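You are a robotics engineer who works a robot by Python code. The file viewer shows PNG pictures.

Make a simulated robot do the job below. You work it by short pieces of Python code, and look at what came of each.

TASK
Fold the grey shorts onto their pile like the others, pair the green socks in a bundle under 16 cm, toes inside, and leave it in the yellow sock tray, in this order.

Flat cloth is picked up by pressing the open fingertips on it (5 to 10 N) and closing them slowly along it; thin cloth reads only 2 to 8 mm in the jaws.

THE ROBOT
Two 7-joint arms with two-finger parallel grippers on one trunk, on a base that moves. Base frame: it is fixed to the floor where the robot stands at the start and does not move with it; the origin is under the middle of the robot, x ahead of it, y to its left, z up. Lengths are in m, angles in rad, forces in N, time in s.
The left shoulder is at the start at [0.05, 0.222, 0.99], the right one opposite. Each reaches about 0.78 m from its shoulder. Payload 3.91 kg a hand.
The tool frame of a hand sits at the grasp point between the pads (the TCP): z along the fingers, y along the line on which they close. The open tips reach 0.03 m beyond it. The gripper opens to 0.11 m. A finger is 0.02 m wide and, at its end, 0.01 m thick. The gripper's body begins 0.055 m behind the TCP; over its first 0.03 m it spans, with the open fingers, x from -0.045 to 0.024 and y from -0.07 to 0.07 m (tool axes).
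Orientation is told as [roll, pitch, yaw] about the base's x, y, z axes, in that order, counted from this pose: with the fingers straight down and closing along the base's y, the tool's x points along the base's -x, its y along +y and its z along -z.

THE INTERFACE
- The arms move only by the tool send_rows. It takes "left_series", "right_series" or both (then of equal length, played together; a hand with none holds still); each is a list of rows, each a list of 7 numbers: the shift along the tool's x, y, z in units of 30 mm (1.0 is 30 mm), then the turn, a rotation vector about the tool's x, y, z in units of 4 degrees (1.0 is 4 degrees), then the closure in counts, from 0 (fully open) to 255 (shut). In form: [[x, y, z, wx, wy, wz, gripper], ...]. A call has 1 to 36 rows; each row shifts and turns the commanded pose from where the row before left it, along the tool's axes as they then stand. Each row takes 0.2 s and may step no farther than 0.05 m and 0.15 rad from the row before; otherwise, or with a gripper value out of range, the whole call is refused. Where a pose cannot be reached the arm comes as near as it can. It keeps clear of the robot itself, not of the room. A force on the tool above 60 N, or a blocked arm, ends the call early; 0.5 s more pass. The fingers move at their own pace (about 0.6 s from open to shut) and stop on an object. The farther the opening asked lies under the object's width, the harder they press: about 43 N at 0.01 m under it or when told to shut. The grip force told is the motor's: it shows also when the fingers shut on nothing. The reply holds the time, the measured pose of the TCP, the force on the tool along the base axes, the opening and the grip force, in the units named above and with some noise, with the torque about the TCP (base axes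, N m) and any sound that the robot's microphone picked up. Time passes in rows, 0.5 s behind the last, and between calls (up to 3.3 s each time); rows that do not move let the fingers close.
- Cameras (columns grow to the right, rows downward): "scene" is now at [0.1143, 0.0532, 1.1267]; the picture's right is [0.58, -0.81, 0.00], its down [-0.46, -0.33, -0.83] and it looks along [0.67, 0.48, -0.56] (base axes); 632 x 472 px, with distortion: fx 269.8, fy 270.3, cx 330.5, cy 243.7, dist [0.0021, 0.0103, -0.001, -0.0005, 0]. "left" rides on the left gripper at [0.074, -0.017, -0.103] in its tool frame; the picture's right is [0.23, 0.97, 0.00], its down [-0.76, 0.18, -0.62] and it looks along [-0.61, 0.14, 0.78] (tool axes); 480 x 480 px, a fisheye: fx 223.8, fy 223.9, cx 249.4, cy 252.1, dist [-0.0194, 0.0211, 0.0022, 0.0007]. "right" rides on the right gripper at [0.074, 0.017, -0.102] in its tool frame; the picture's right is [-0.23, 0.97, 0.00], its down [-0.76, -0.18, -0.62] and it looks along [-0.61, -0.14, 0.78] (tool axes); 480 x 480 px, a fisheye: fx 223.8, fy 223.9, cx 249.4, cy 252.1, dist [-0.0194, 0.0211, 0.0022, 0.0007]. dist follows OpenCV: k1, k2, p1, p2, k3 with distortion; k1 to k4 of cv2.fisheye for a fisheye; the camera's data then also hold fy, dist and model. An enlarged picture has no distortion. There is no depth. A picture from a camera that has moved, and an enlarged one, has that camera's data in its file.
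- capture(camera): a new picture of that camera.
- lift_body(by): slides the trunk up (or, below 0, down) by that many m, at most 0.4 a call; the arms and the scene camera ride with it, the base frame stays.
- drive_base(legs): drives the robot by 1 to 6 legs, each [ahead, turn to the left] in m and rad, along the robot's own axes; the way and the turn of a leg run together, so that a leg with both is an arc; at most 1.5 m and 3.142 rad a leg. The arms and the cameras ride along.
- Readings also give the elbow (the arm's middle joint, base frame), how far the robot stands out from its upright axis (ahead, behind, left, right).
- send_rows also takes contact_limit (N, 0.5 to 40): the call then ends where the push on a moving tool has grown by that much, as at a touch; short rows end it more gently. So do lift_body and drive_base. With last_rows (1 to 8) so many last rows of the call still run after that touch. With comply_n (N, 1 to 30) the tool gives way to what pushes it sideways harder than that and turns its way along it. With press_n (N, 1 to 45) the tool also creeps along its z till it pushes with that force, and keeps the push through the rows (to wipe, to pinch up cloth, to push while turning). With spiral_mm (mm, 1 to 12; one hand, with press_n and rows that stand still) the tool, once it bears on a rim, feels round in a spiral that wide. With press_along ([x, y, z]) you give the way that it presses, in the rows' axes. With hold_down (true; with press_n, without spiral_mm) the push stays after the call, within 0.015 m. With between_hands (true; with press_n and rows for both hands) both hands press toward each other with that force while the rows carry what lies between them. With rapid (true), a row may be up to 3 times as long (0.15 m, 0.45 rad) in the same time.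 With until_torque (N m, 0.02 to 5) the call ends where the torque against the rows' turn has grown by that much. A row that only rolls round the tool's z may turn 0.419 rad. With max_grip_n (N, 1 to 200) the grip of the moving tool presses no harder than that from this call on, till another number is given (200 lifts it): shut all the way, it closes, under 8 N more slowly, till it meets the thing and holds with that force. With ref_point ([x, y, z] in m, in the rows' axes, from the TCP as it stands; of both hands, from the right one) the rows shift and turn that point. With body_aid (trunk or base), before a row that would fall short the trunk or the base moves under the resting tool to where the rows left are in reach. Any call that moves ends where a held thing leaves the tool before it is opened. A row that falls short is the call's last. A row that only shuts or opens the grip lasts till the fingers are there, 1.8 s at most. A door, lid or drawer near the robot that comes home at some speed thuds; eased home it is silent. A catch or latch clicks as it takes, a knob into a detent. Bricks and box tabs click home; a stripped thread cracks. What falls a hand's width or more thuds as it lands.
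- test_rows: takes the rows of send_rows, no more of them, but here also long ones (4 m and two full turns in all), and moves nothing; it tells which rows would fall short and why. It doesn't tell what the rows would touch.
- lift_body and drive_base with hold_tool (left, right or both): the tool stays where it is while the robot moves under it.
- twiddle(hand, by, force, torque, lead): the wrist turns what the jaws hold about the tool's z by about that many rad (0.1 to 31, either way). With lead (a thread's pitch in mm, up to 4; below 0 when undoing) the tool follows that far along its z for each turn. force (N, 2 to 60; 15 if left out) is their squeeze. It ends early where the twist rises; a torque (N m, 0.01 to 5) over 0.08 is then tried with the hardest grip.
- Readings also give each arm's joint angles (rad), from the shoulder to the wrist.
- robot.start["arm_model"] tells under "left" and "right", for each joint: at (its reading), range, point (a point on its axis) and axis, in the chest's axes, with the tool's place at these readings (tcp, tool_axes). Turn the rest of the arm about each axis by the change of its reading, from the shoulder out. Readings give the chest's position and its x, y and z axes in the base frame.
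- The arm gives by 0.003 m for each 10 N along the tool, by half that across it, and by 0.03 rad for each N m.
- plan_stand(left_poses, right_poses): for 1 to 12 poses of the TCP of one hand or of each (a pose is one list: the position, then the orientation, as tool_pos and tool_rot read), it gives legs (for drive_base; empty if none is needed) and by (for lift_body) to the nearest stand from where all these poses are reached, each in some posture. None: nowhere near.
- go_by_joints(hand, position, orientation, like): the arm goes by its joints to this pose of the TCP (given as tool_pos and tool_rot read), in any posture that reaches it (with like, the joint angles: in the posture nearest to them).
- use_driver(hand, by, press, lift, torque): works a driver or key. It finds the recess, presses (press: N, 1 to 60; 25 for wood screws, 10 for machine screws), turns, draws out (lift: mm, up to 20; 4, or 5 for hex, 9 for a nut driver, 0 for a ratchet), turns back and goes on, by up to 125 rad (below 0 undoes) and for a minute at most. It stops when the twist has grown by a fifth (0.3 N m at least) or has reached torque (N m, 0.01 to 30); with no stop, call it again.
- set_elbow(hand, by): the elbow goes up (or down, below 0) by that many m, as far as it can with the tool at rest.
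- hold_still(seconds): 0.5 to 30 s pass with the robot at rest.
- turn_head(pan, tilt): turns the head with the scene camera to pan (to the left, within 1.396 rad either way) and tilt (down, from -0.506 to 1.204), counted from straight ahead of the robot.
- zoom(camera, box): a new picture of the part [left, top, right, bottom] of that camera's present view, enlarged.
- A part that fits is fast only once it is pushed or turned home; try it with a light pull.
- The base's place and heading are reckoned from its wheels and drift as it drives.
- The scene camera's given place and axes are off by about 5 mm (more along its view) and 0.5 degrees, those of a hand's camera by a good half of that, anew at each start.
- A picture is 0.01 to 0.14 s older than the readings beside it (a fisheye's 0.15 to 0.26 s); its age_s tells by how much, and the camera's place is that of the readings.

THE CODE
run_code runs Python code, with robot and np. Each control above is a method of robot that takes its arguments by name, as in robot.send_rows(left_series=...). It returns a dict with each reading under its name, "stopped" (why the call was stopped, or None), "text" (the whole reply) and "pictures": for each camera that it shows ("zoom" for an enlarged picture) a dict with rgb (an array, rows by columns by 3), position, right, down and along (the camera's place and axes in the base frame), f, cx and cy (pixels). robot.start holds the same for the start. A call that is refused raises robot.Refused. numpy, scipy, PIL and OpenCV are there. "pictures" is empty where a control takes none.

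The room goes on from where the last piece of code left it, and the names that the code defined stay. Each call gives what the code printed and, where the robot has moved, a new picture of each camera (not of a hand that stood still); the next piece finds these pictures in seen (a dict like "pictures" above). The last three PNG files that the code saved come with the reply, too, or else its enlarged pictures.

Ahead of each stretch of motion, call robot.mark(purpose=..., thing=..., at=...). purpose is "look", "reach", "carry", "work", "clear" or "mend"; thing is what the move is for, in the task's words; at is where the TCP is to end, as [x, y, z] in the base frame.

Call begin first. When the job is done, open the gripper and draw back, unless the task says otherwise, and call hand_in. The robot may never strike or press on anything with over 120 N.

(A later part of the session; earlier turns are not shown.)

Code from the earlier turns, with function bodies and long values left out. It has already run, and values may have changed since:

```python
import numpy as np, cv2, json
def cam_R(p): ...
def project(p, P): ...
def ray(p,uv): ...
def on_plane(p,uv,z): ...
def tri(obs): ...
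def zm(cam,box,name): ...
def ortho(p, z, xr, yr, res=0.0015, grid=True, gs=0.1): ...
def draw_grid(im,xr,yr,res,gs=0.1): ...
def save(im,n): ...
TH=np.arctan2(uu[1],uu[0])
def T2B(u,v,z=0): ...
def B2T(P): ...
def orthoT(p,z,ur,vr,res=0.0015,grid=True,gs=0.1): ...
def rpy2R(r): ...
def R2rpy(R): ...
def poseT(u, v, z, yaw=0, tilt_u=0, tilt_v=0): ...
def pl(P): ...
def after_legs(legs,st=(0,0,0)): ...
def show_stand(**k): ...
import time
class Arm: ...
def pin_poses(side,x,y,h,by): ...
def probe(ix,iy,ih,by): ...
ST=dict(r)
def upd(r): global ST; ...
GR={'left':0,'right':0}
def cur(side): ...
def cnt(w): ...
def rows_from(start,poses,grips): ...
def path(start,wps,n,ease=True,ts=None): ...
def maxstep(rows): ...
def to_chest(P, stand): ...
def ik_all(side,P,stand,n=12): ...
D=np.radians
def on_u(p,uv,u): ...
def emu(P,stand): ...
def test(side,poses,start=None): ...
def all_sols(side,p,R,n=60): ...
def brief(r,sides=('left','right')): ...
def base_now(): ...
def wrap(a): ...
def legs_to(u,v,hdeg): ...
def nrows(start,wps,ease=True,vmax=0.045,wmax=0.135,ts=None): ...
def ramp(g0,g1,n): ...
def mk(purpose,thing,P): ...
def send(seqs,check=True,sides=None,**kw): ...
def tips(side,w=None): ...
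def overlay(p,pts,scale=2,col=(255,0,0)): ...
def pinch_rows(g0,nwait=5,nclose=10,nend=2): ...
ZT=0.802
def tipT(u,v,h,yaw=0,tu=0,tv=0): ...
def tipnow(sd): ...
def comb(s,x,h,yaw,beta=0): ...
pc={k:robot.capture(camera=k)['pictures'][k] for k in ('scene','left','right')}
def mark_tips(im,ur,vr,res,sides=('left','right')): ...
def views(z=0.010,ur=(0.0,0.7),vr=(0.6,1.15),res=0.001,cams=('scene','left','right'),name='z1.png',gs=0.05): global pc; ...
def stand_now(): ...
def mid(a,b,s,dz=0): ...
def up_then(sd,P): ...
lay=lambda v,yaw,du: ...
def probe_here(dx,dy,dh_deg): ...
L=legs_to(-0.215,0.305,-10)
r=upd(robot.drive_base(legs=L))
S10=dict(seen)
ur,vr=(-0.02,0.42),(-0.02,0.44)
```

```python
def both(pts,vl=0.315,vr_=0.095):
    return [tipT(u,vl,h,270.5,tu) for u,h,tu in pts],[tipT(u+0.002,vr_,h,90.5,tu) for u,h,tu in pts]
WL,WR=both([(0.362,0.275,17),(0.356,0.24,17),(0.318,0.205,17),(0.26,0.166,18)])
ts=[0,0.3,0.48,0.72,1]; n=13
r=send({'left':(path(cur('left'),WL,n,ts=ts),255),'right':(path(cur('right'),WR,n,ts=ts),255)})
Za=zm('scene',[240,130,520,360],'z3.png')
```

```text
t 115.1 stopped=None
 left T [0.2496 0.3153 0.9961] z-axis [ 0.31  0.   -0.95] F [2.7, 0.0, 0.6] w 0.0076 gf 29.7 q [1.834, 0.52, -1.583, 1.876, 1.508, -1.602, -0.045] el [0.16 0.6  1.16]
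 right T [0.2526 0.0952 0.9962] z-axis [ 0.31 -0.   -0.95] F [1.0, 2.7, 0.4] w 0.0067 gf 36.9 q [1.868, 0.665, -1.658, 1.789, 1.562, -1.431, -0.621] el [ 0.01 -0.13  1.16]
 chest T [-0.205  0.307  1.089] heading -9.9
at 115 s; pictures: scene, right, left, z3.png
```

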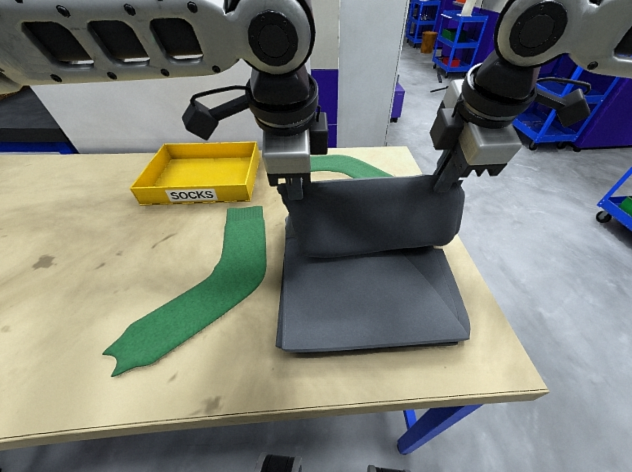

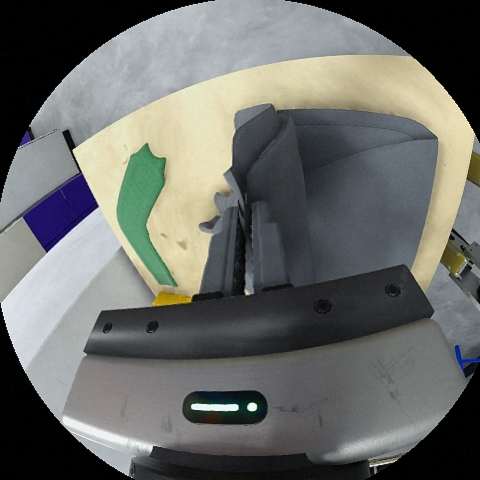

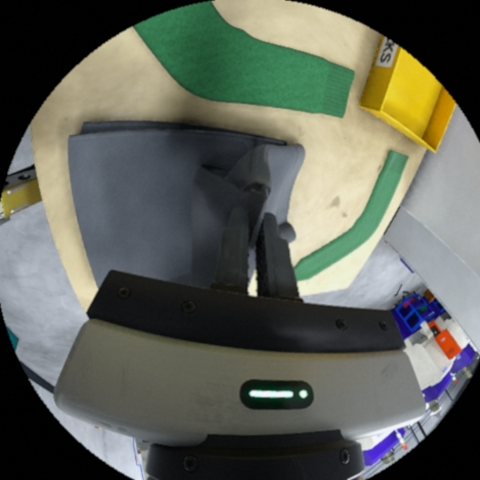

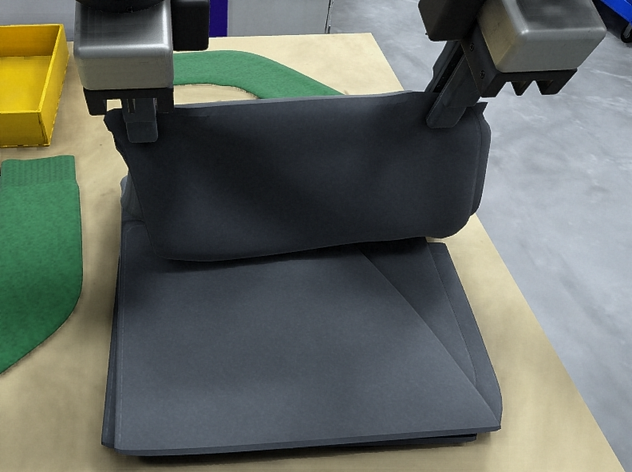

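```python
WL,WR=both([(0.185,0.118,22),(0.132,0.078,26),(0.108,0.052,28)])
n=10
r=send({'left':(path(cur('left'),WL,n),255),'right':(path(cur('right'),WR,n),255)})
views(z=0.035,ur=(-0.02,0.46),vr=(-0.02,0.44),res=0.0008)
Za=zm('scene',[240,190,520,400],'z3.png')
```

```text
TEST: right hand would fall short: row 9, 10 (row 9: joint 4 at its end (1 is at the shoulder); short by 0.013 m and 0.017 rad; the last pose is in reach with the trunk moved by 0.05 m; with body_aid the robot looks for a place from which the rows are in reach)
Traceback (most recent call last):
  File "code46", line 4, in <module>
    r=send({'left':(path(cur('left'),WL,n),255),'right':(path(cur('right'),WR,n),255)})
  File "code21", line 12, in send
    print('TEST:',t['text']); raise RuntimeError('short')
                              ^^^^^^^^^^^^^^^^^^^^^^^^^^^
RuntimeError: short
at 115 s; pictures: scene
```

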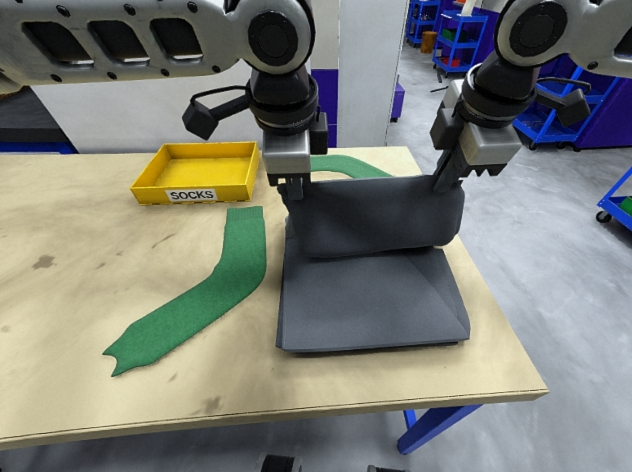

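```python
WL,WR=both([(0.185,0.118,19),(0.132,0.078,20),(0.108,0.052,20)])
n=10
r=send({'left':(path(cur('left'),WL,n),255),'right':(path(cur('right'),WR,n),255)})
views(z=0.035,ur=(-0.02,0.46),vr=(-0.02,0.44),res=0.0008)
Za=zm('scene',[240,190,520,400],'z3.png')
```

```text
t 117.7 stopped=None
 left T [0.0981 0.3143 0.8839] z-axis [ 0.33 -0.   -0.94] F [3.0, 1.4, 0.2] w 0.0076 gf 30.2 q [1.682, 0.384, -1.77, 2.379, 1.25, -1.58, 0.625] el [0.18 0.56 1.12]
 right T [0.1    0.0954 0.8828] z-axis [ 0.34  0.   -0.94] F [2.9, 1.3, 0.5] w 0.0069 gf 36.8 q [1.7, 0.937, -1.833, 2.466, 1.152, -1.347, -0.161] el [-0.05 -0.18  1.11]
 chest T [-0.205  0.307  1.089] heading -9.9
at 118 s; pictures: scene, right, left, z1.png, z3.png
```

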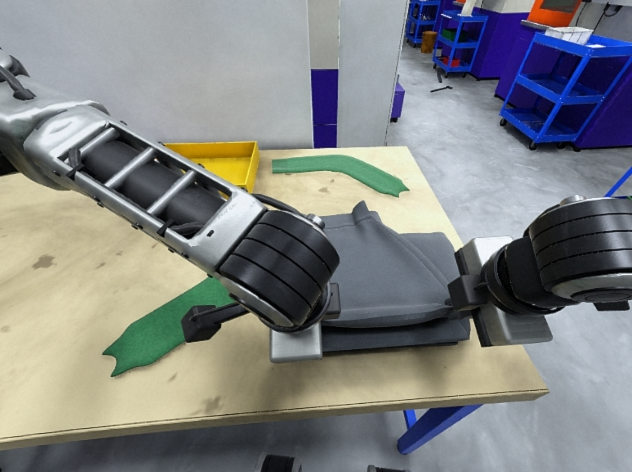

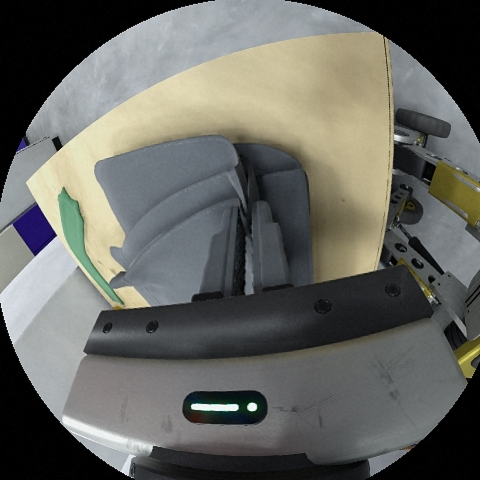

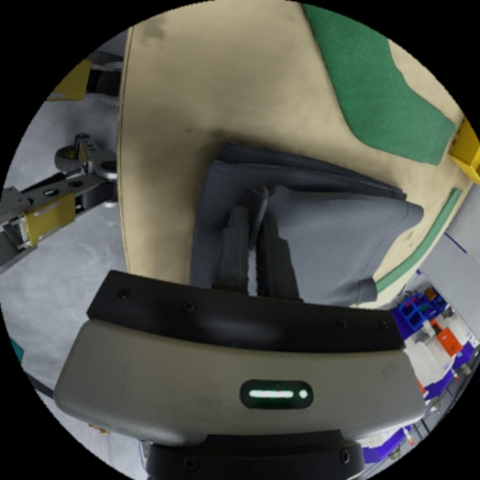

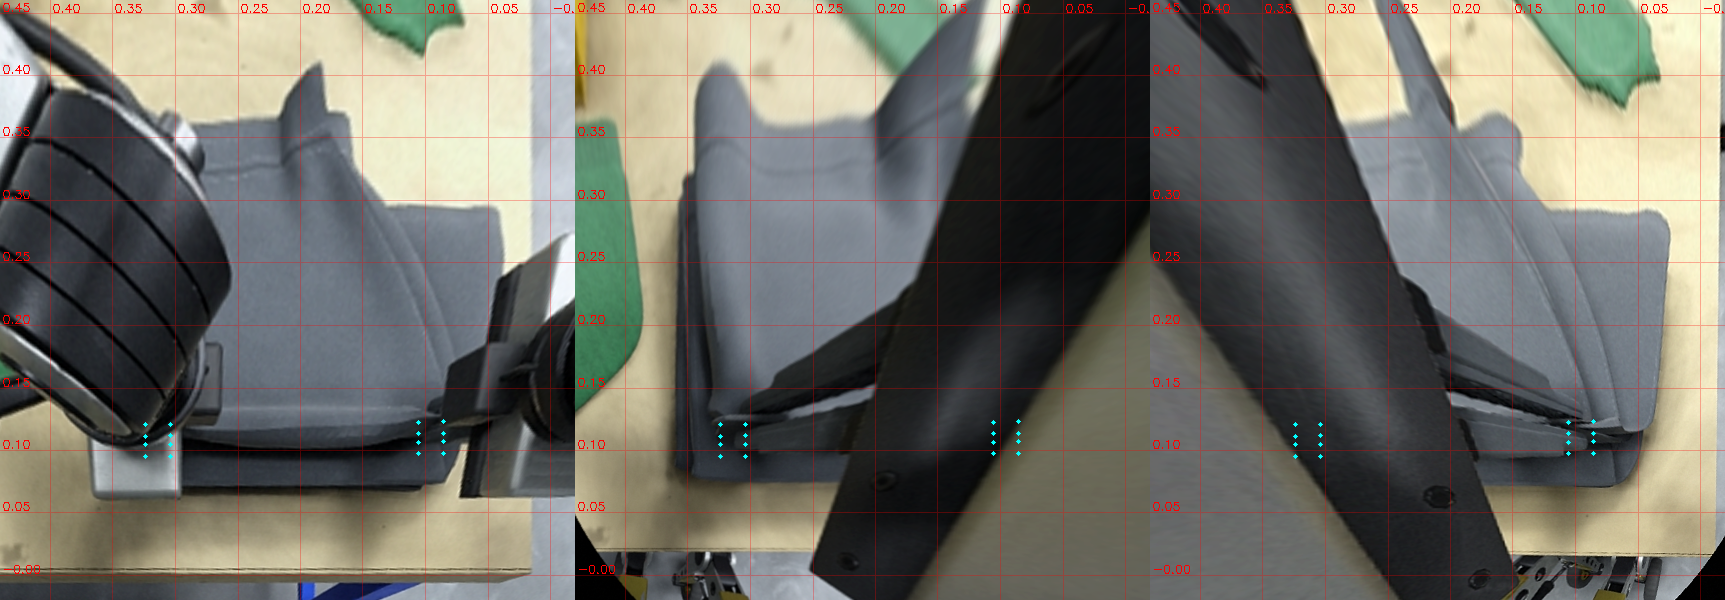

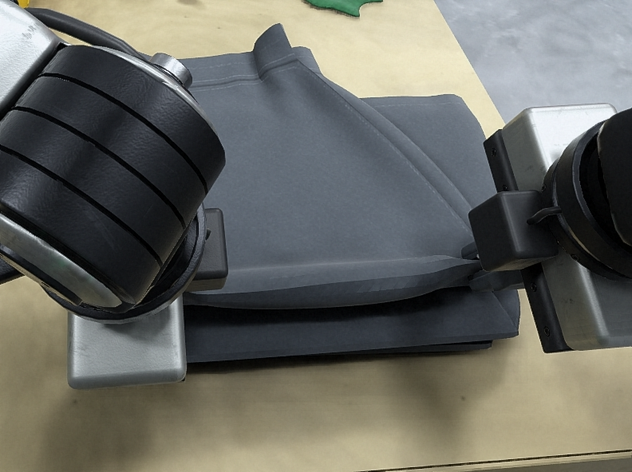

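```python
WL,WR=both([(0.100,0.051,18),(0.080,0.049,12),(0.058,0.050,5),(0.065,0.085,3),(0.11,0.14,0)])
ts=[0,0.25,0.42,0.6,0.78,1]; n=14
g=ramp(255,cnt(0.035),3)+[cnt(0.035)]*(n-3)
mk('clear','grey shorts',WR[-1])
r=send({'left':(path(cur('left'),WL,n,ease=False,ts=ts),g),'right':(path(cur('right'),WR,n,ease=False,ts=ts),g)})
views(z=0.04,ur=(-0.02,0.46),vr=(-0.02,0.44),res=0.0008)
Za=zm('scene',[240,190,520,400],'z3.png')
```

```text
t 121.1 stopped=None
 left T [0.1095 0.315  0.9719] z-axis [ 0. -0. -1.] F [0.4, -0.7, -1.8] w 0.0353 gf 0.0 q [1.754, 0.511, -1.48, 2.157, 1.801, -1.627, 0.271] el [0.16 0.6  1.14]
 right T [0.1116 0.0951 0.9724] z-axis [ 0. -0. -1.] F [1.1, 0.4, -0.6] w 0.0353 gf 0.2 q [1.89, 0.827, -1.66, 2.149, 1.829, -1.578, -0.44] el [-0.03 -0.16  1.16]
 chest T [-0.205  0.307  1.089] heading -9.9
at 121 s; pictures: scene, right, left, z1.png, z3.png
```

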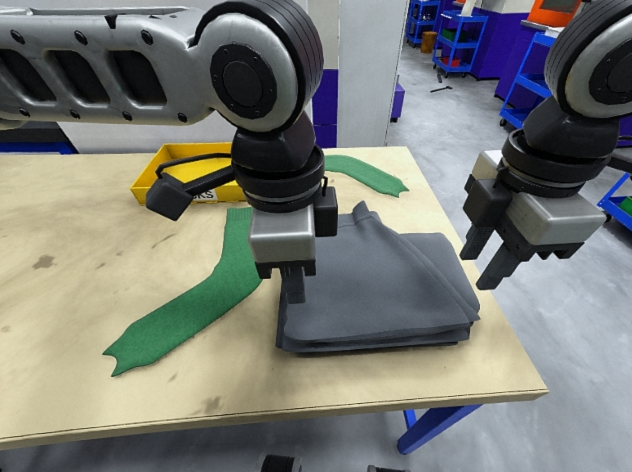

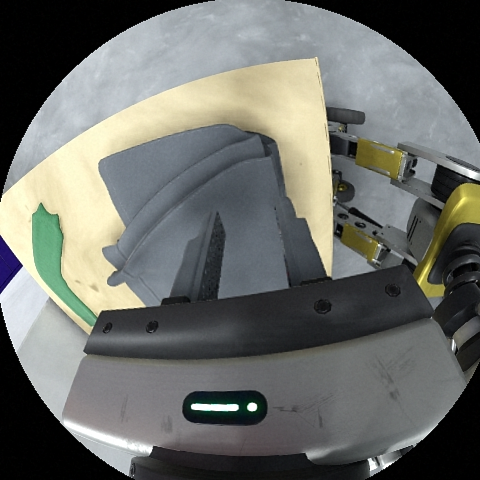

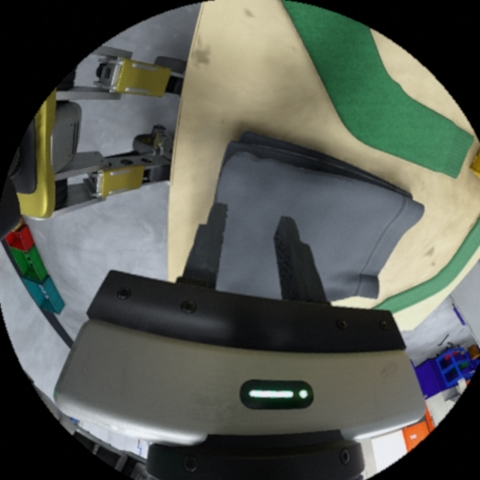

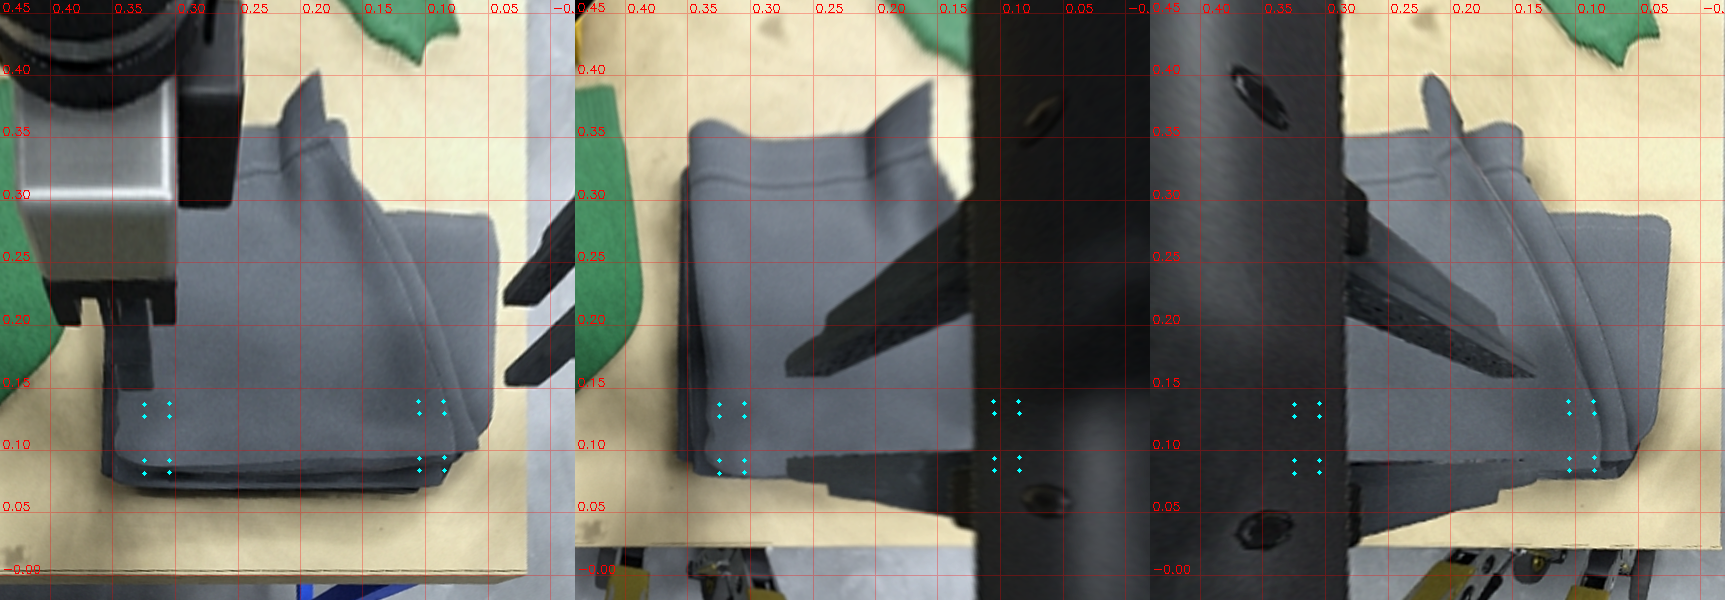

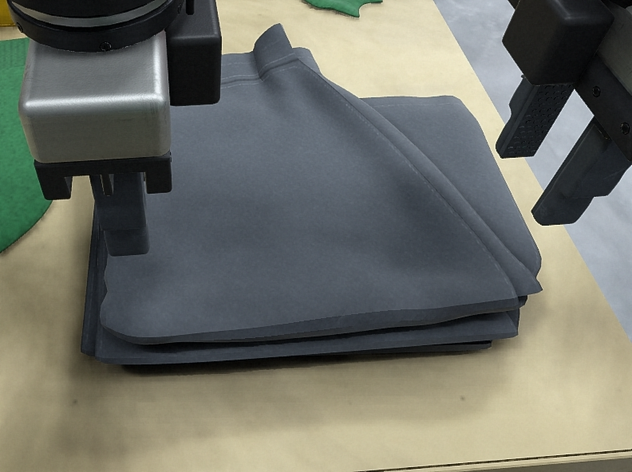

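```python
sS=(-0.205,0.307,42,0.1)
WR=[tipT(0.26,0.20,0.115,90),tipT(0.331,0.228,0.075,90),tipT(0.333,0.212,0.056,90),tipT(0.333,0.196,0.046,90)]
PLp=emu(tipT(0.0,0.83,0.25,42-90,10,-11),sS); print(B2T(PLp[0]))
WL=[PLp]
ts=[0,0.42,0.72,0.87,1]; n=14
mk('mend','grey shorts',WR[-1])
r=send({'left':(path(cur('left'),WL,n),GR['left']),'right':(path(cur('right'),WR,n,ts=ts),ramp(GR['right'],cnt(0.016),8)+[cnt(0.016)]*(n-8))})
r=upd(robot.send_rows(right_series=[[0,0,0,0,0,0,cnt(0.016)]]*4,press_n=6)); brief(r,('right',)); print(tipnow('right'))
Za=zm('scene',[300,170,440,275],'z3.png')
```

```text
[0.33407765 0.47616156 1.08029585]
t 124.4 stopped=None
 left T [0.3333 0.4769 1.0816] z-axis [-0.04 -0.25 -0.97] F [-0.9, -0.5, -1.7] w 0.0353 gf 0.0 q [1.794, 0.794, -1.316, 1.29, 1.841, -1.871, -0.955] el [0.13 0.68 1.14]
 right T [0.3324 0.1962 0.8784] z-axis [ 0. -0. -1.] F [1.0, 1.7, 0.5] w 0.0151 gf 0.0 q [1.62, 0.066, -1.752, 0.951, 1.709, -1.454, -0.874] el [0.1  0.03 1.1 ]
 chest T [-0.205  0.307  1.088] heading -9.9
t 125.6 stopped=None
 right T [0.3325 0.1959 0.872 ] z-axis [ 0.01 -0.   -1.  ] F [0.4, 1.3, 2.0] w 0.0151 gf 0.1 q [1.607, 0.066, -1.754, 0.948, 1.702, -1.445, -0.876] el [0.1  0.03 1.1 ]
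 chest T [-0.205  0.307  1.088] heading -9.9
[0.33266139 0.19573433 0.04000075]
at 126 s; pictures: scene, right, left, z3.png
```

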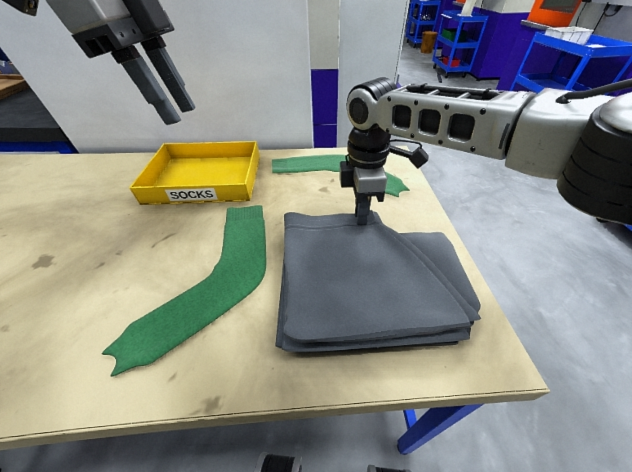

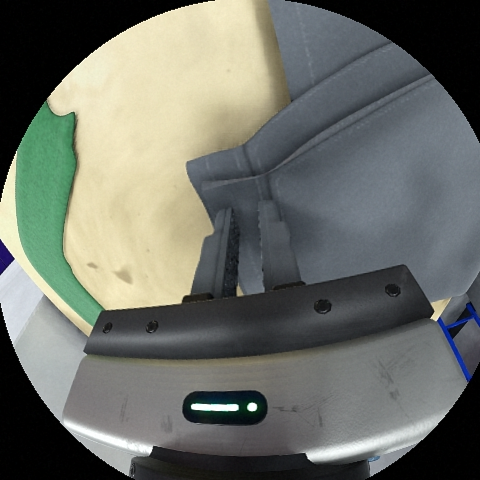

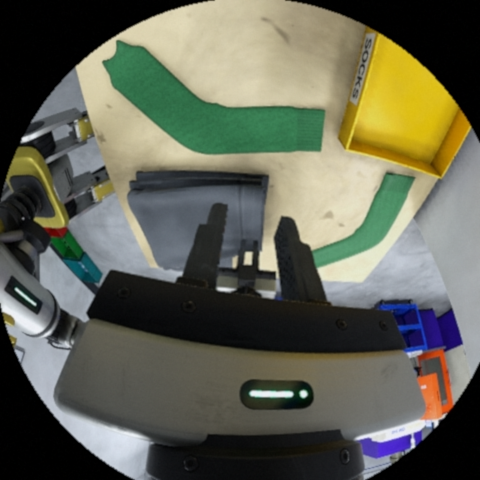

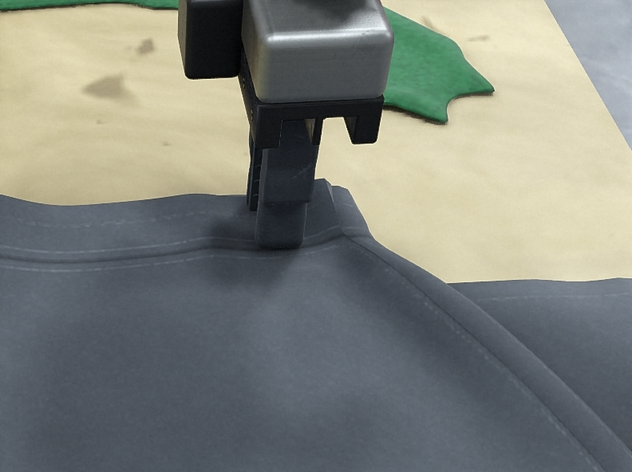

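```python
r=upd(robot.send_rows(right_series=[[0,0,0,0,0,0,cnt(0.016)]]*5,press_n=6)); brief(r,('right',)); print(tipnow('right'))
WR=[tipT(0.334,0.192,0.08,88),tipT(0.358,0.13,0.115,70)]
n=7
mk('reach','green socks',tipT(0.495,0.083,0))
r=send({'right':(path(cur('right'),WR,n),[cnt(0.016)]*2+ramp(cnt(0.016),cnt(0.05),n-2))})
Za=zm('scene',[260,180,500,360],'z3.png')
views(z=0.004,ur=(0.0,0.74),vr=(-0.02,0.66),res=0.0012)
```

```text
t 126.8 stopped=None
 right T [0.3325 0.1959 0.8688] z-axis [ 0.01 -0.   -1.  ] F [0.4, 0.5, 5.6] w 0.0151 gf 0.0 q [1.602, 0.066, -1.756, 0.946, 1.696, -1.44, -0.876] el [0.1  0.03 1.09]
 chest T [-0.205  0.307  1.088] heading -9.9
[0.3326613  0.19576433 0.03680061]
t 128.5 stopped=None
 right T [0.3585 0.1296 0.9457] z-axis [-0.  0. -1.] F [0.0, 0.8, -1.0] w 0.0500 gf 0.0 q [1.7, 0.119, -1.677, 0.777, 1.728, -1.6, -0.737] el [0.09 0.01 1.12]
 chest T [-0.205  0.307  1.088] heading -9.9
at 129 s; pictures: scene, right, z3.png, z1.png
```

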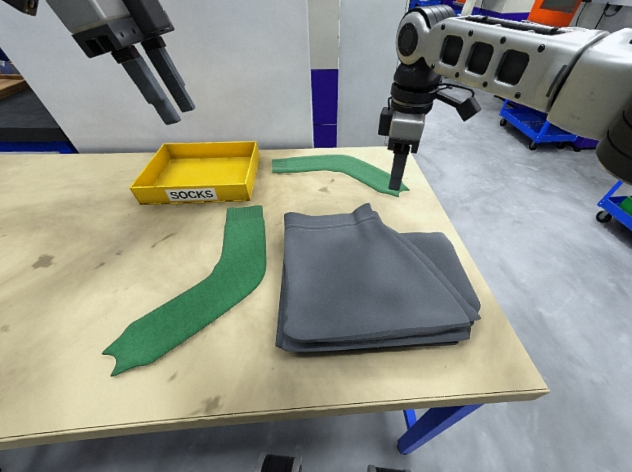

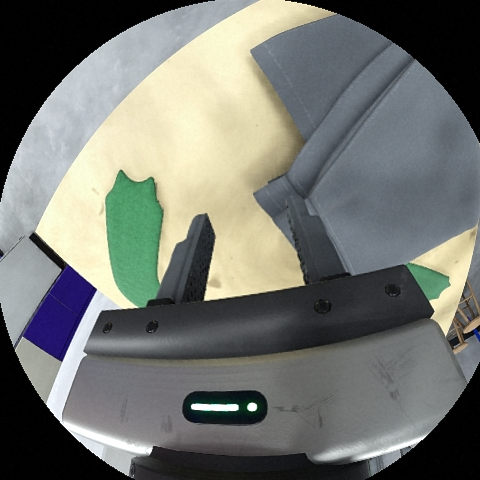

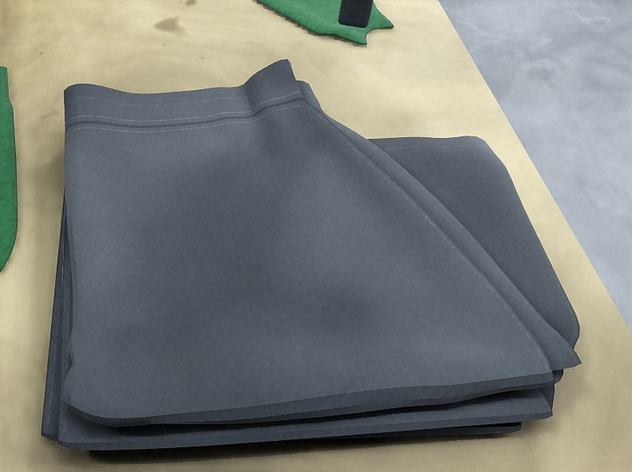

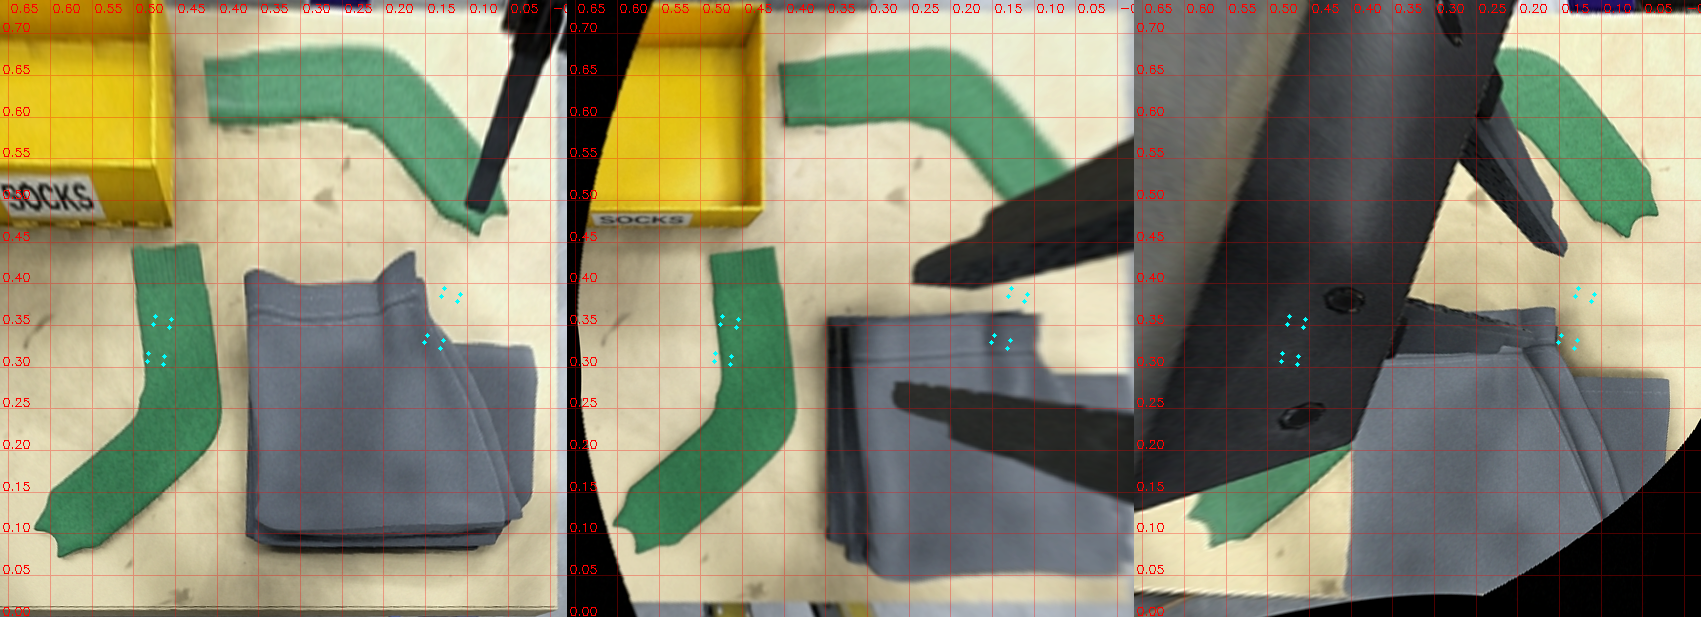

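```python
S11=dict(pc)
c,h=base_now()
r=upd(robot.drive_base(legs=[[0.0,float(wrap(TH+D(42)-h))]],hold_tool='right')); brief(r)
robot.turn_head(pan=-0.62,tilt=0.72)
views(z=0.004,ur=(0.0,0.74),vr=(-0.02,0.76),res=0.0013)
```

```text
t 136.5 stopped=None
 left T [-0.0028  0.8333  1.0812] z-axis [ 0.17 -0.19 -0.97] F [-0.8, 1.0, 0.6] w 0.0353 gf 0.0 q [1.782, 0.794, -1.299, 1.299, 1.833, -1.874, -0.948] el [-0.29  0.8   1.14]
 right T [0.3573 0.1257 0.9457] z-axis [-0.01  0.01 -1.  ] F [-1.0, 1.0, -0.3] w 0.0500 gf 0.0 q [1.977, 1.758, -1.756, 1.85, 1.566, -1.796, -0.391] el [ 0.15 -0.07  1.07]
 chest T [-0.205  0.307  1.089] heading 41.6
at 138 s; pictures: scene, right, left, z1.png
```

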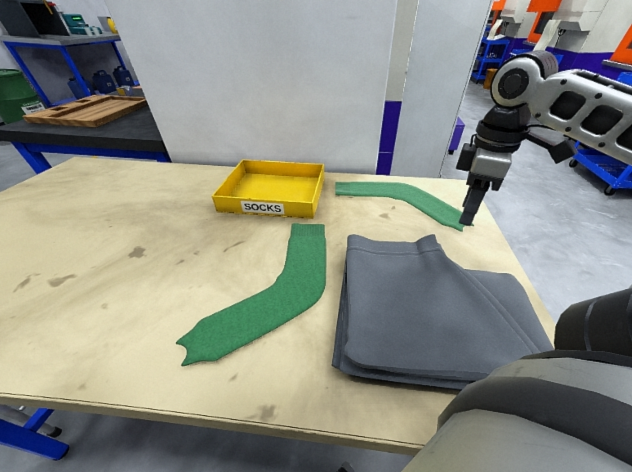

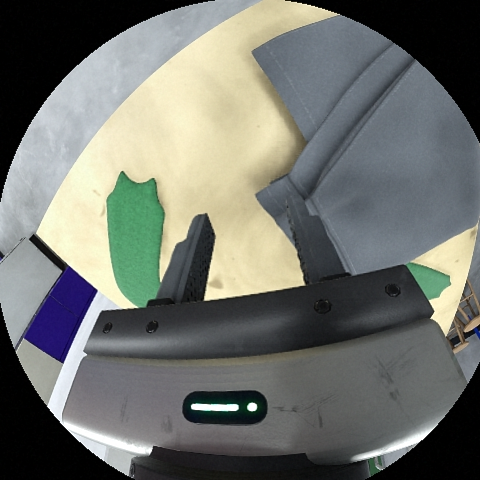

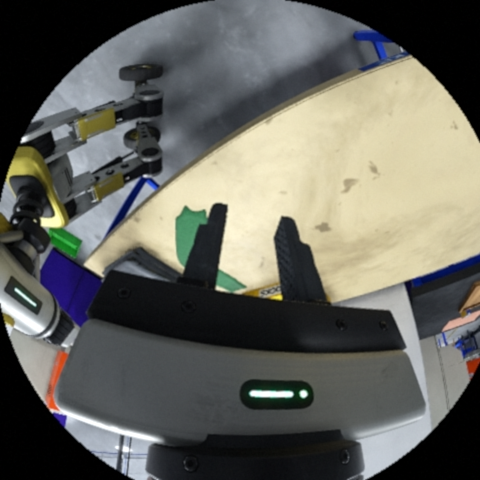

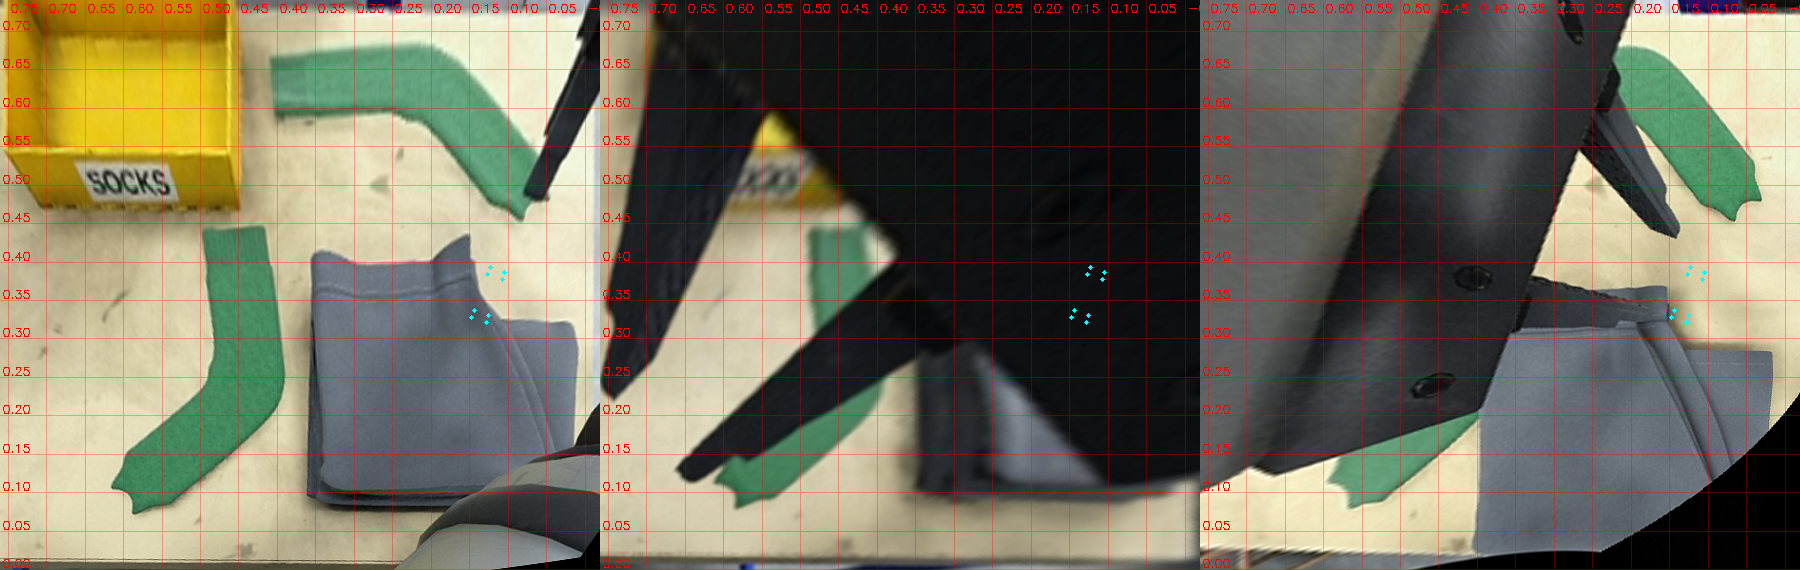

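```python
S12=dict(pc)
WR=[tipT(0.46,0.095,0.09,125),tipT(0.503,0.085,0.04,140)]
n=nrows(cur('right'),WR); print(n)
r=send({'right':(path(cur('right'),WR,n),cnt(0.046))})
views(z=0.004,ur=(0.38,0.72),vr=(-0.02,0.32),res=0.0006,cams=('scene','right'),gs=0.02)
```

```text
12
t 140.8 stopped=None
 right T [0.5031 0.0847 0.8715] z-axis [ 0.  0. -1.] F [-0.8, 2.1, 0.4] w 0.0460 gf 0.1 q [1.688, 1.388, -1.833, 1.014, 1.669, -1.456, -2.103] el [0.23 0.01 1.09]
 chest T [-0.205  0.307  1.089] heading 41.6
at 141 s; pictures: scene, right, z1.png
```

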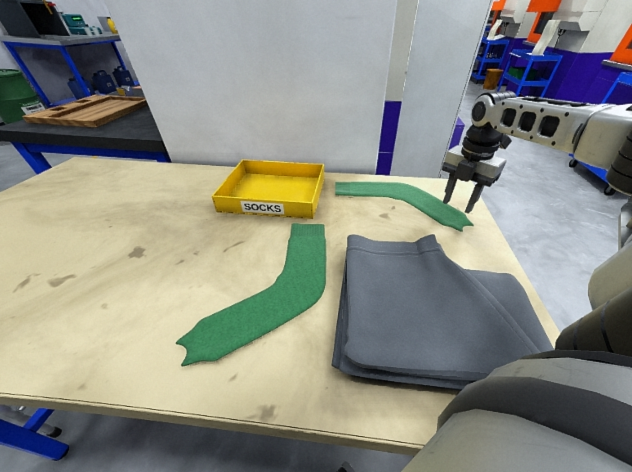

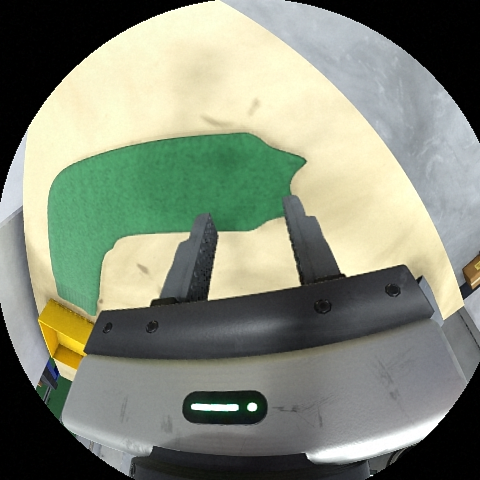

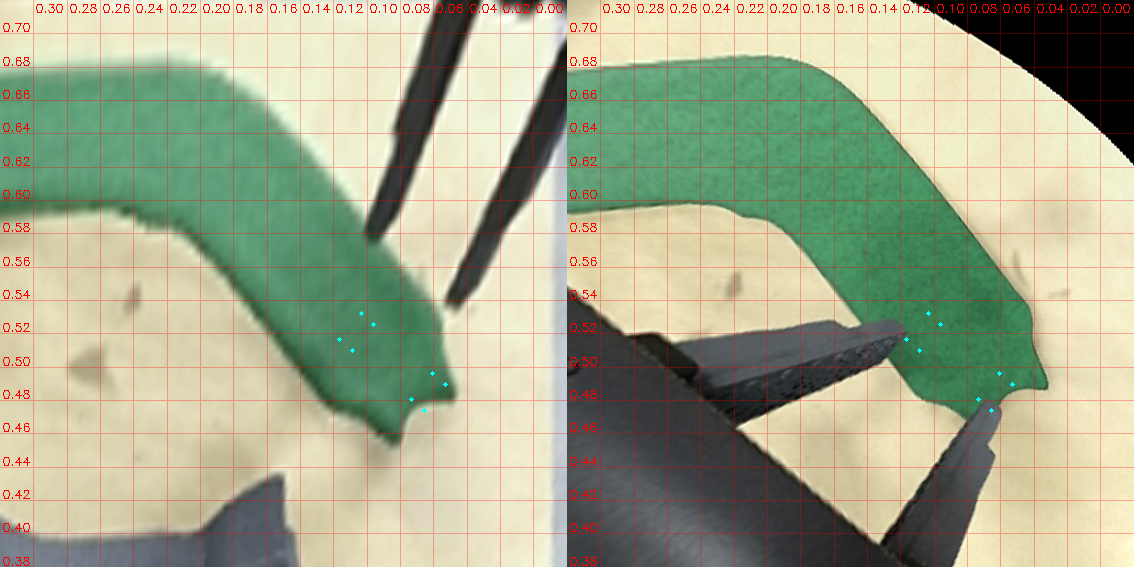

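```python
WR=[tipT(0.508,0.088,0.011,140)]
r=send({'right':(path(cur('right'),WR,3),cnt(0.046))})
r=upd(robot.send_rows(right_series=pinch_rows(cnt(0.046),nwait=4,nclose=7,nend=1),press_n=7)); GR['right']=255; brief(r,('right',)); print(tipnow('right'))
views(z=0.004,ur=(0.38,0.72),vr=(-0.02,0.46),res=0.0007,cams=('scene','right'),gs=0.02)
Zb=zm('right',[170,140,330,300],'z3.png')
```

```text
t 141.9 stopped=None
 right T [0.5079 0.0879 0.844 ] z-axis [ 0.  0. -1.] F [0.0, 1.6, -1.2] w 0.0460 gf 0.1 q [1.681, 1.34, -1.955, 0.958, 1.754, -1.361, -2.119] el [0.23 0.02 1.09]
 chest T [-0.205  0.307  1.089] heading 41.6
t 155.0 stopped=None
 right T [0.5084 0.0886 0.8321] z-axis [-0.  0. -1.] F [-1.2, 0.1, 7.9] w 0.0034 gf 39.6 q [1.63, 1.328, -1.943, 0.937, 1.778, -1.326, -2.133] el [0.24 0.02 1.09]
 chest T [-0.206  0.307  1.089] heading 41.6
[5.08426154e-01 8.87575648e-02 1.00269999e-04]
at 155 s; pictures: scene, right, z1.png, z3.png
```

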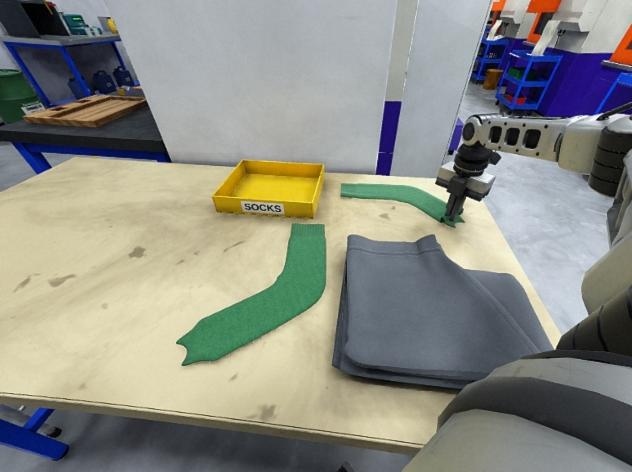

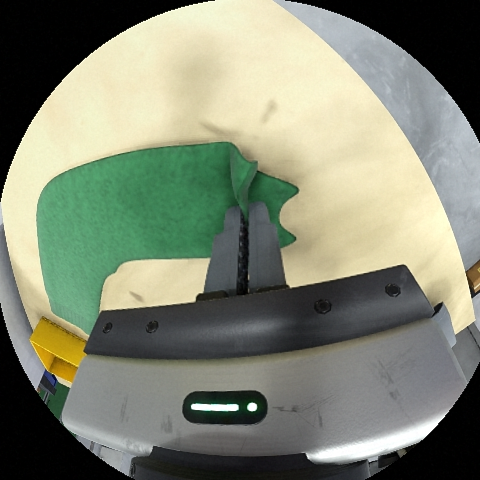

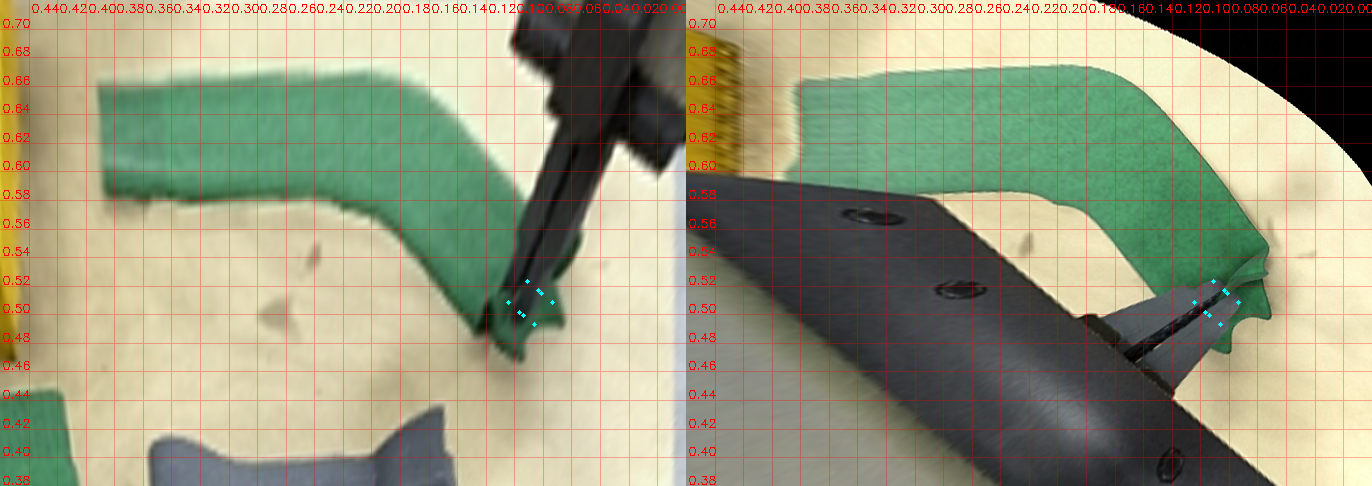

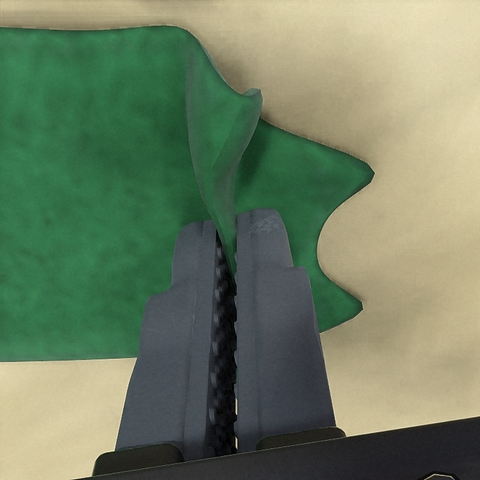

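```python
WR=[tipT(0.515,0.135,0.12,138,3,0),tipT(0.50,0.21,0.255,128,9,0),tipT(0.465,0.28,0.36,100,13,2),tipT(0.418,0.356,0.378,54.4,13,2)]
n=nrows(cur('right'),WR,vmax=0.04,wmax=0.12); print(n)
mk('carry','green socks',tipT(0.1415,0.554,0.01))
test('right',WR+[tipT(0.33,0.42,0.24,54,8,0),tipT(0.24,0.485,0.13,54,4,0),tipT(0.1415,0.554,0.01,53)])
r=send({'right':(path(cur('right'),WR,n),255)})
```

```text
24
every row is in reach
t 160.1 stopped=None
 right T [0.4111 0.357  1.204 ] z-axis [ 0.22  0.03 -0.97] F [-0.3, 2.3, -0.9] w 0.0034 gf 39.6 q [2.337, 0.763, -1.822, 1.084, 1.737, -1.936, 0.038] el [0.23 0.14 1.24]
 chest T [-0.205  0.307  1.088] heading 41.6
at 160 s; pictures: scene, right
```

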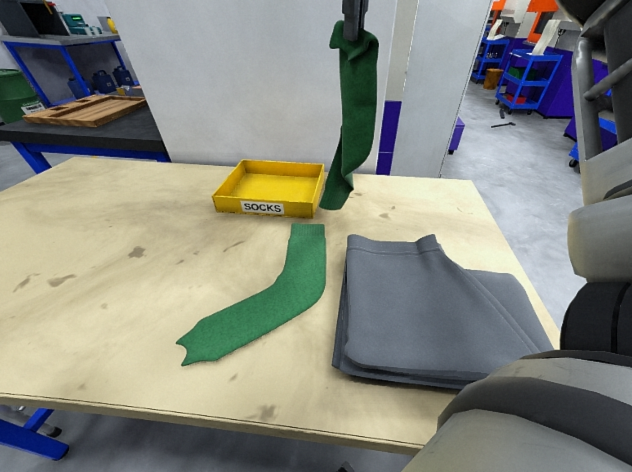

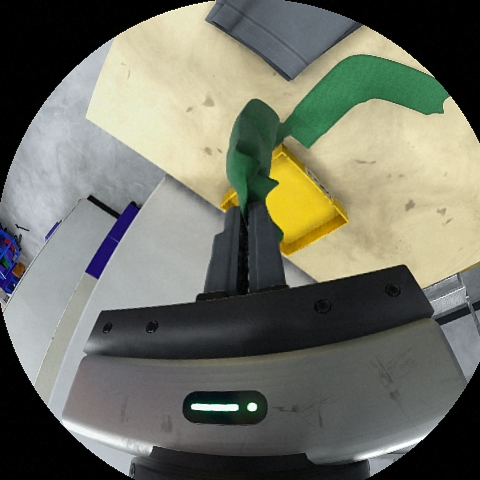

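```python
S13=dict(seen)
Za=zm('scene',[210,10,490,230],'z1.png')
Zc=zm('scene',[280,120,410,225],'z2.png')
Zb=zm('right',[200,85,330,215],'z3.png')
```

```text
at 163 s; pictures: z1.png, z2.png, z3.png
```

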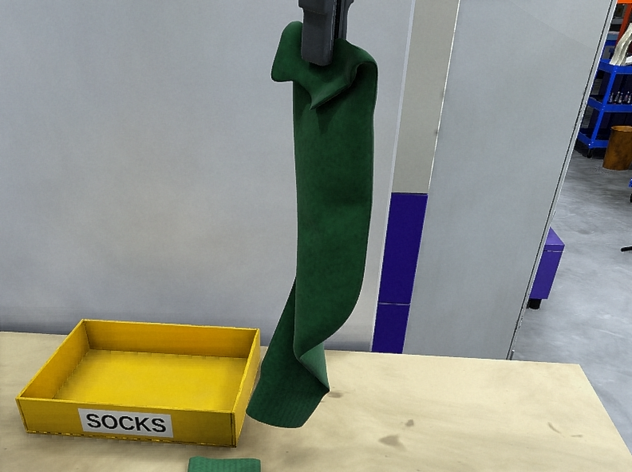

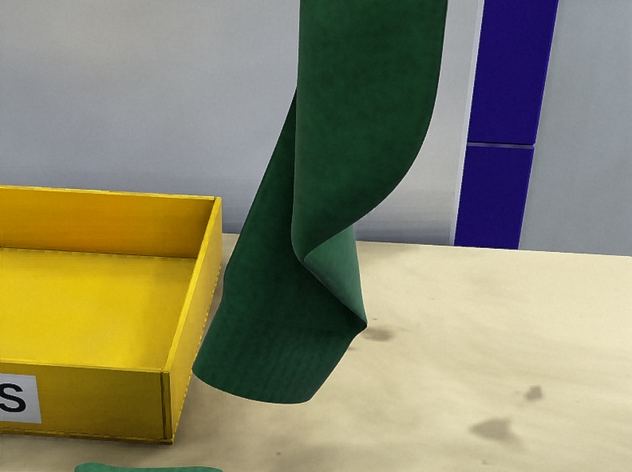

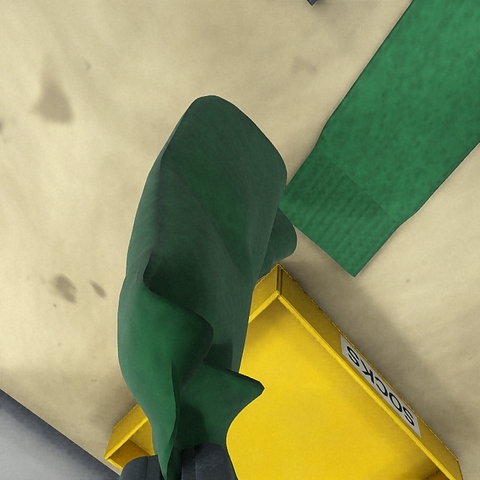

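```python
for h in (0.02,0.03,0.04,0.05):
    print(h,B2T(on_plane(Zc,[(193,370),(312,400)],ZT+h)).round(3).tolist())
for px in [(366,325),(303,261),(312,400)]:
    X,e=tri([(Zc,px),(Zb,(297,240))]); print(px,B2T(X).round(3),np.round(e,1))
print('A cuff scene',B2T(on_plane(S13['scene'],[(292,224),(324.5,224.5)],ZT+0.003)).round(3).tolist())
print('A cuff right',B2T(on_plane(Zb,[(356,276),(279,205)],ZT+0.003)).round(3).tolist())
print('tray corner right',B2T(on_plane(Zb,[(279,264)],ZT+0.045)).round(3).tolist(), 'tri',B2T(tri([(Zb,(279,264)),(Zc,(168,370))])[0]).round(3))
```

```text
0.02 [[0.518, 0.442, 0.822], [0.494, 0.37, 0.822]]
0.03 [[0.503, 0.44, 0.832], [0.479, 0.369, 0.832]]
0.04 [[0.487, 0.437, 0.842], [0.464, 0.369, 0.842]]
0.05 [[0.472, 0.435, 0.852], [0.45, 0.368, 0.852]]
(366, 325) [0.408 0.369 0.934] [61.4 57.9]
(303, 261) [0.408 0.382 0.957] [21.5 20.1]
(312, 400) [0.423 0.388 0.879] [46.6 40.5]
A cuff scene [[0.439, 0.497, 0.805], [0.445, 0.415, 0.805]]
A cuff right [[0.431, 0.484, 0.805], [0.438, 0.405, 0.805]]
tray corner right [[0.454, 0.423, 0.847]] tri [0.45  0.432 0.862]
at 163 s; pictures: none, as the robot has not moved
```

```python
WR=[tipT(0.402,0.37,0.372,62,12,2),tipT(0.405,0.395,0.348,70,10,2)]
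r=send({'right':(path(cur('right'),WR,7),255)})
time.sleep(0.1)
Zc=zm('scene',[245,150,385,255],'z2.png')
Zb=zm('right',[190,85,330,225],'z3.png')
```

```text
t 164.3 stopped=None
 right T [0.3993 0.3941 1.1796] z-axis [ 0.17  0.04 -0.98] F [-0.8, 2.1, -1.3] w 0.0034 gf 39.8 q [2.295, 0.705, -1.868, 1.087, 1.827, -1.876, -0.164] el [0.23 0.16 1.24]
 chest T [-0.205  0.307  1.089] heading 41.6
at 165 s; pictures: scene, right, z2.png, z3.png
```

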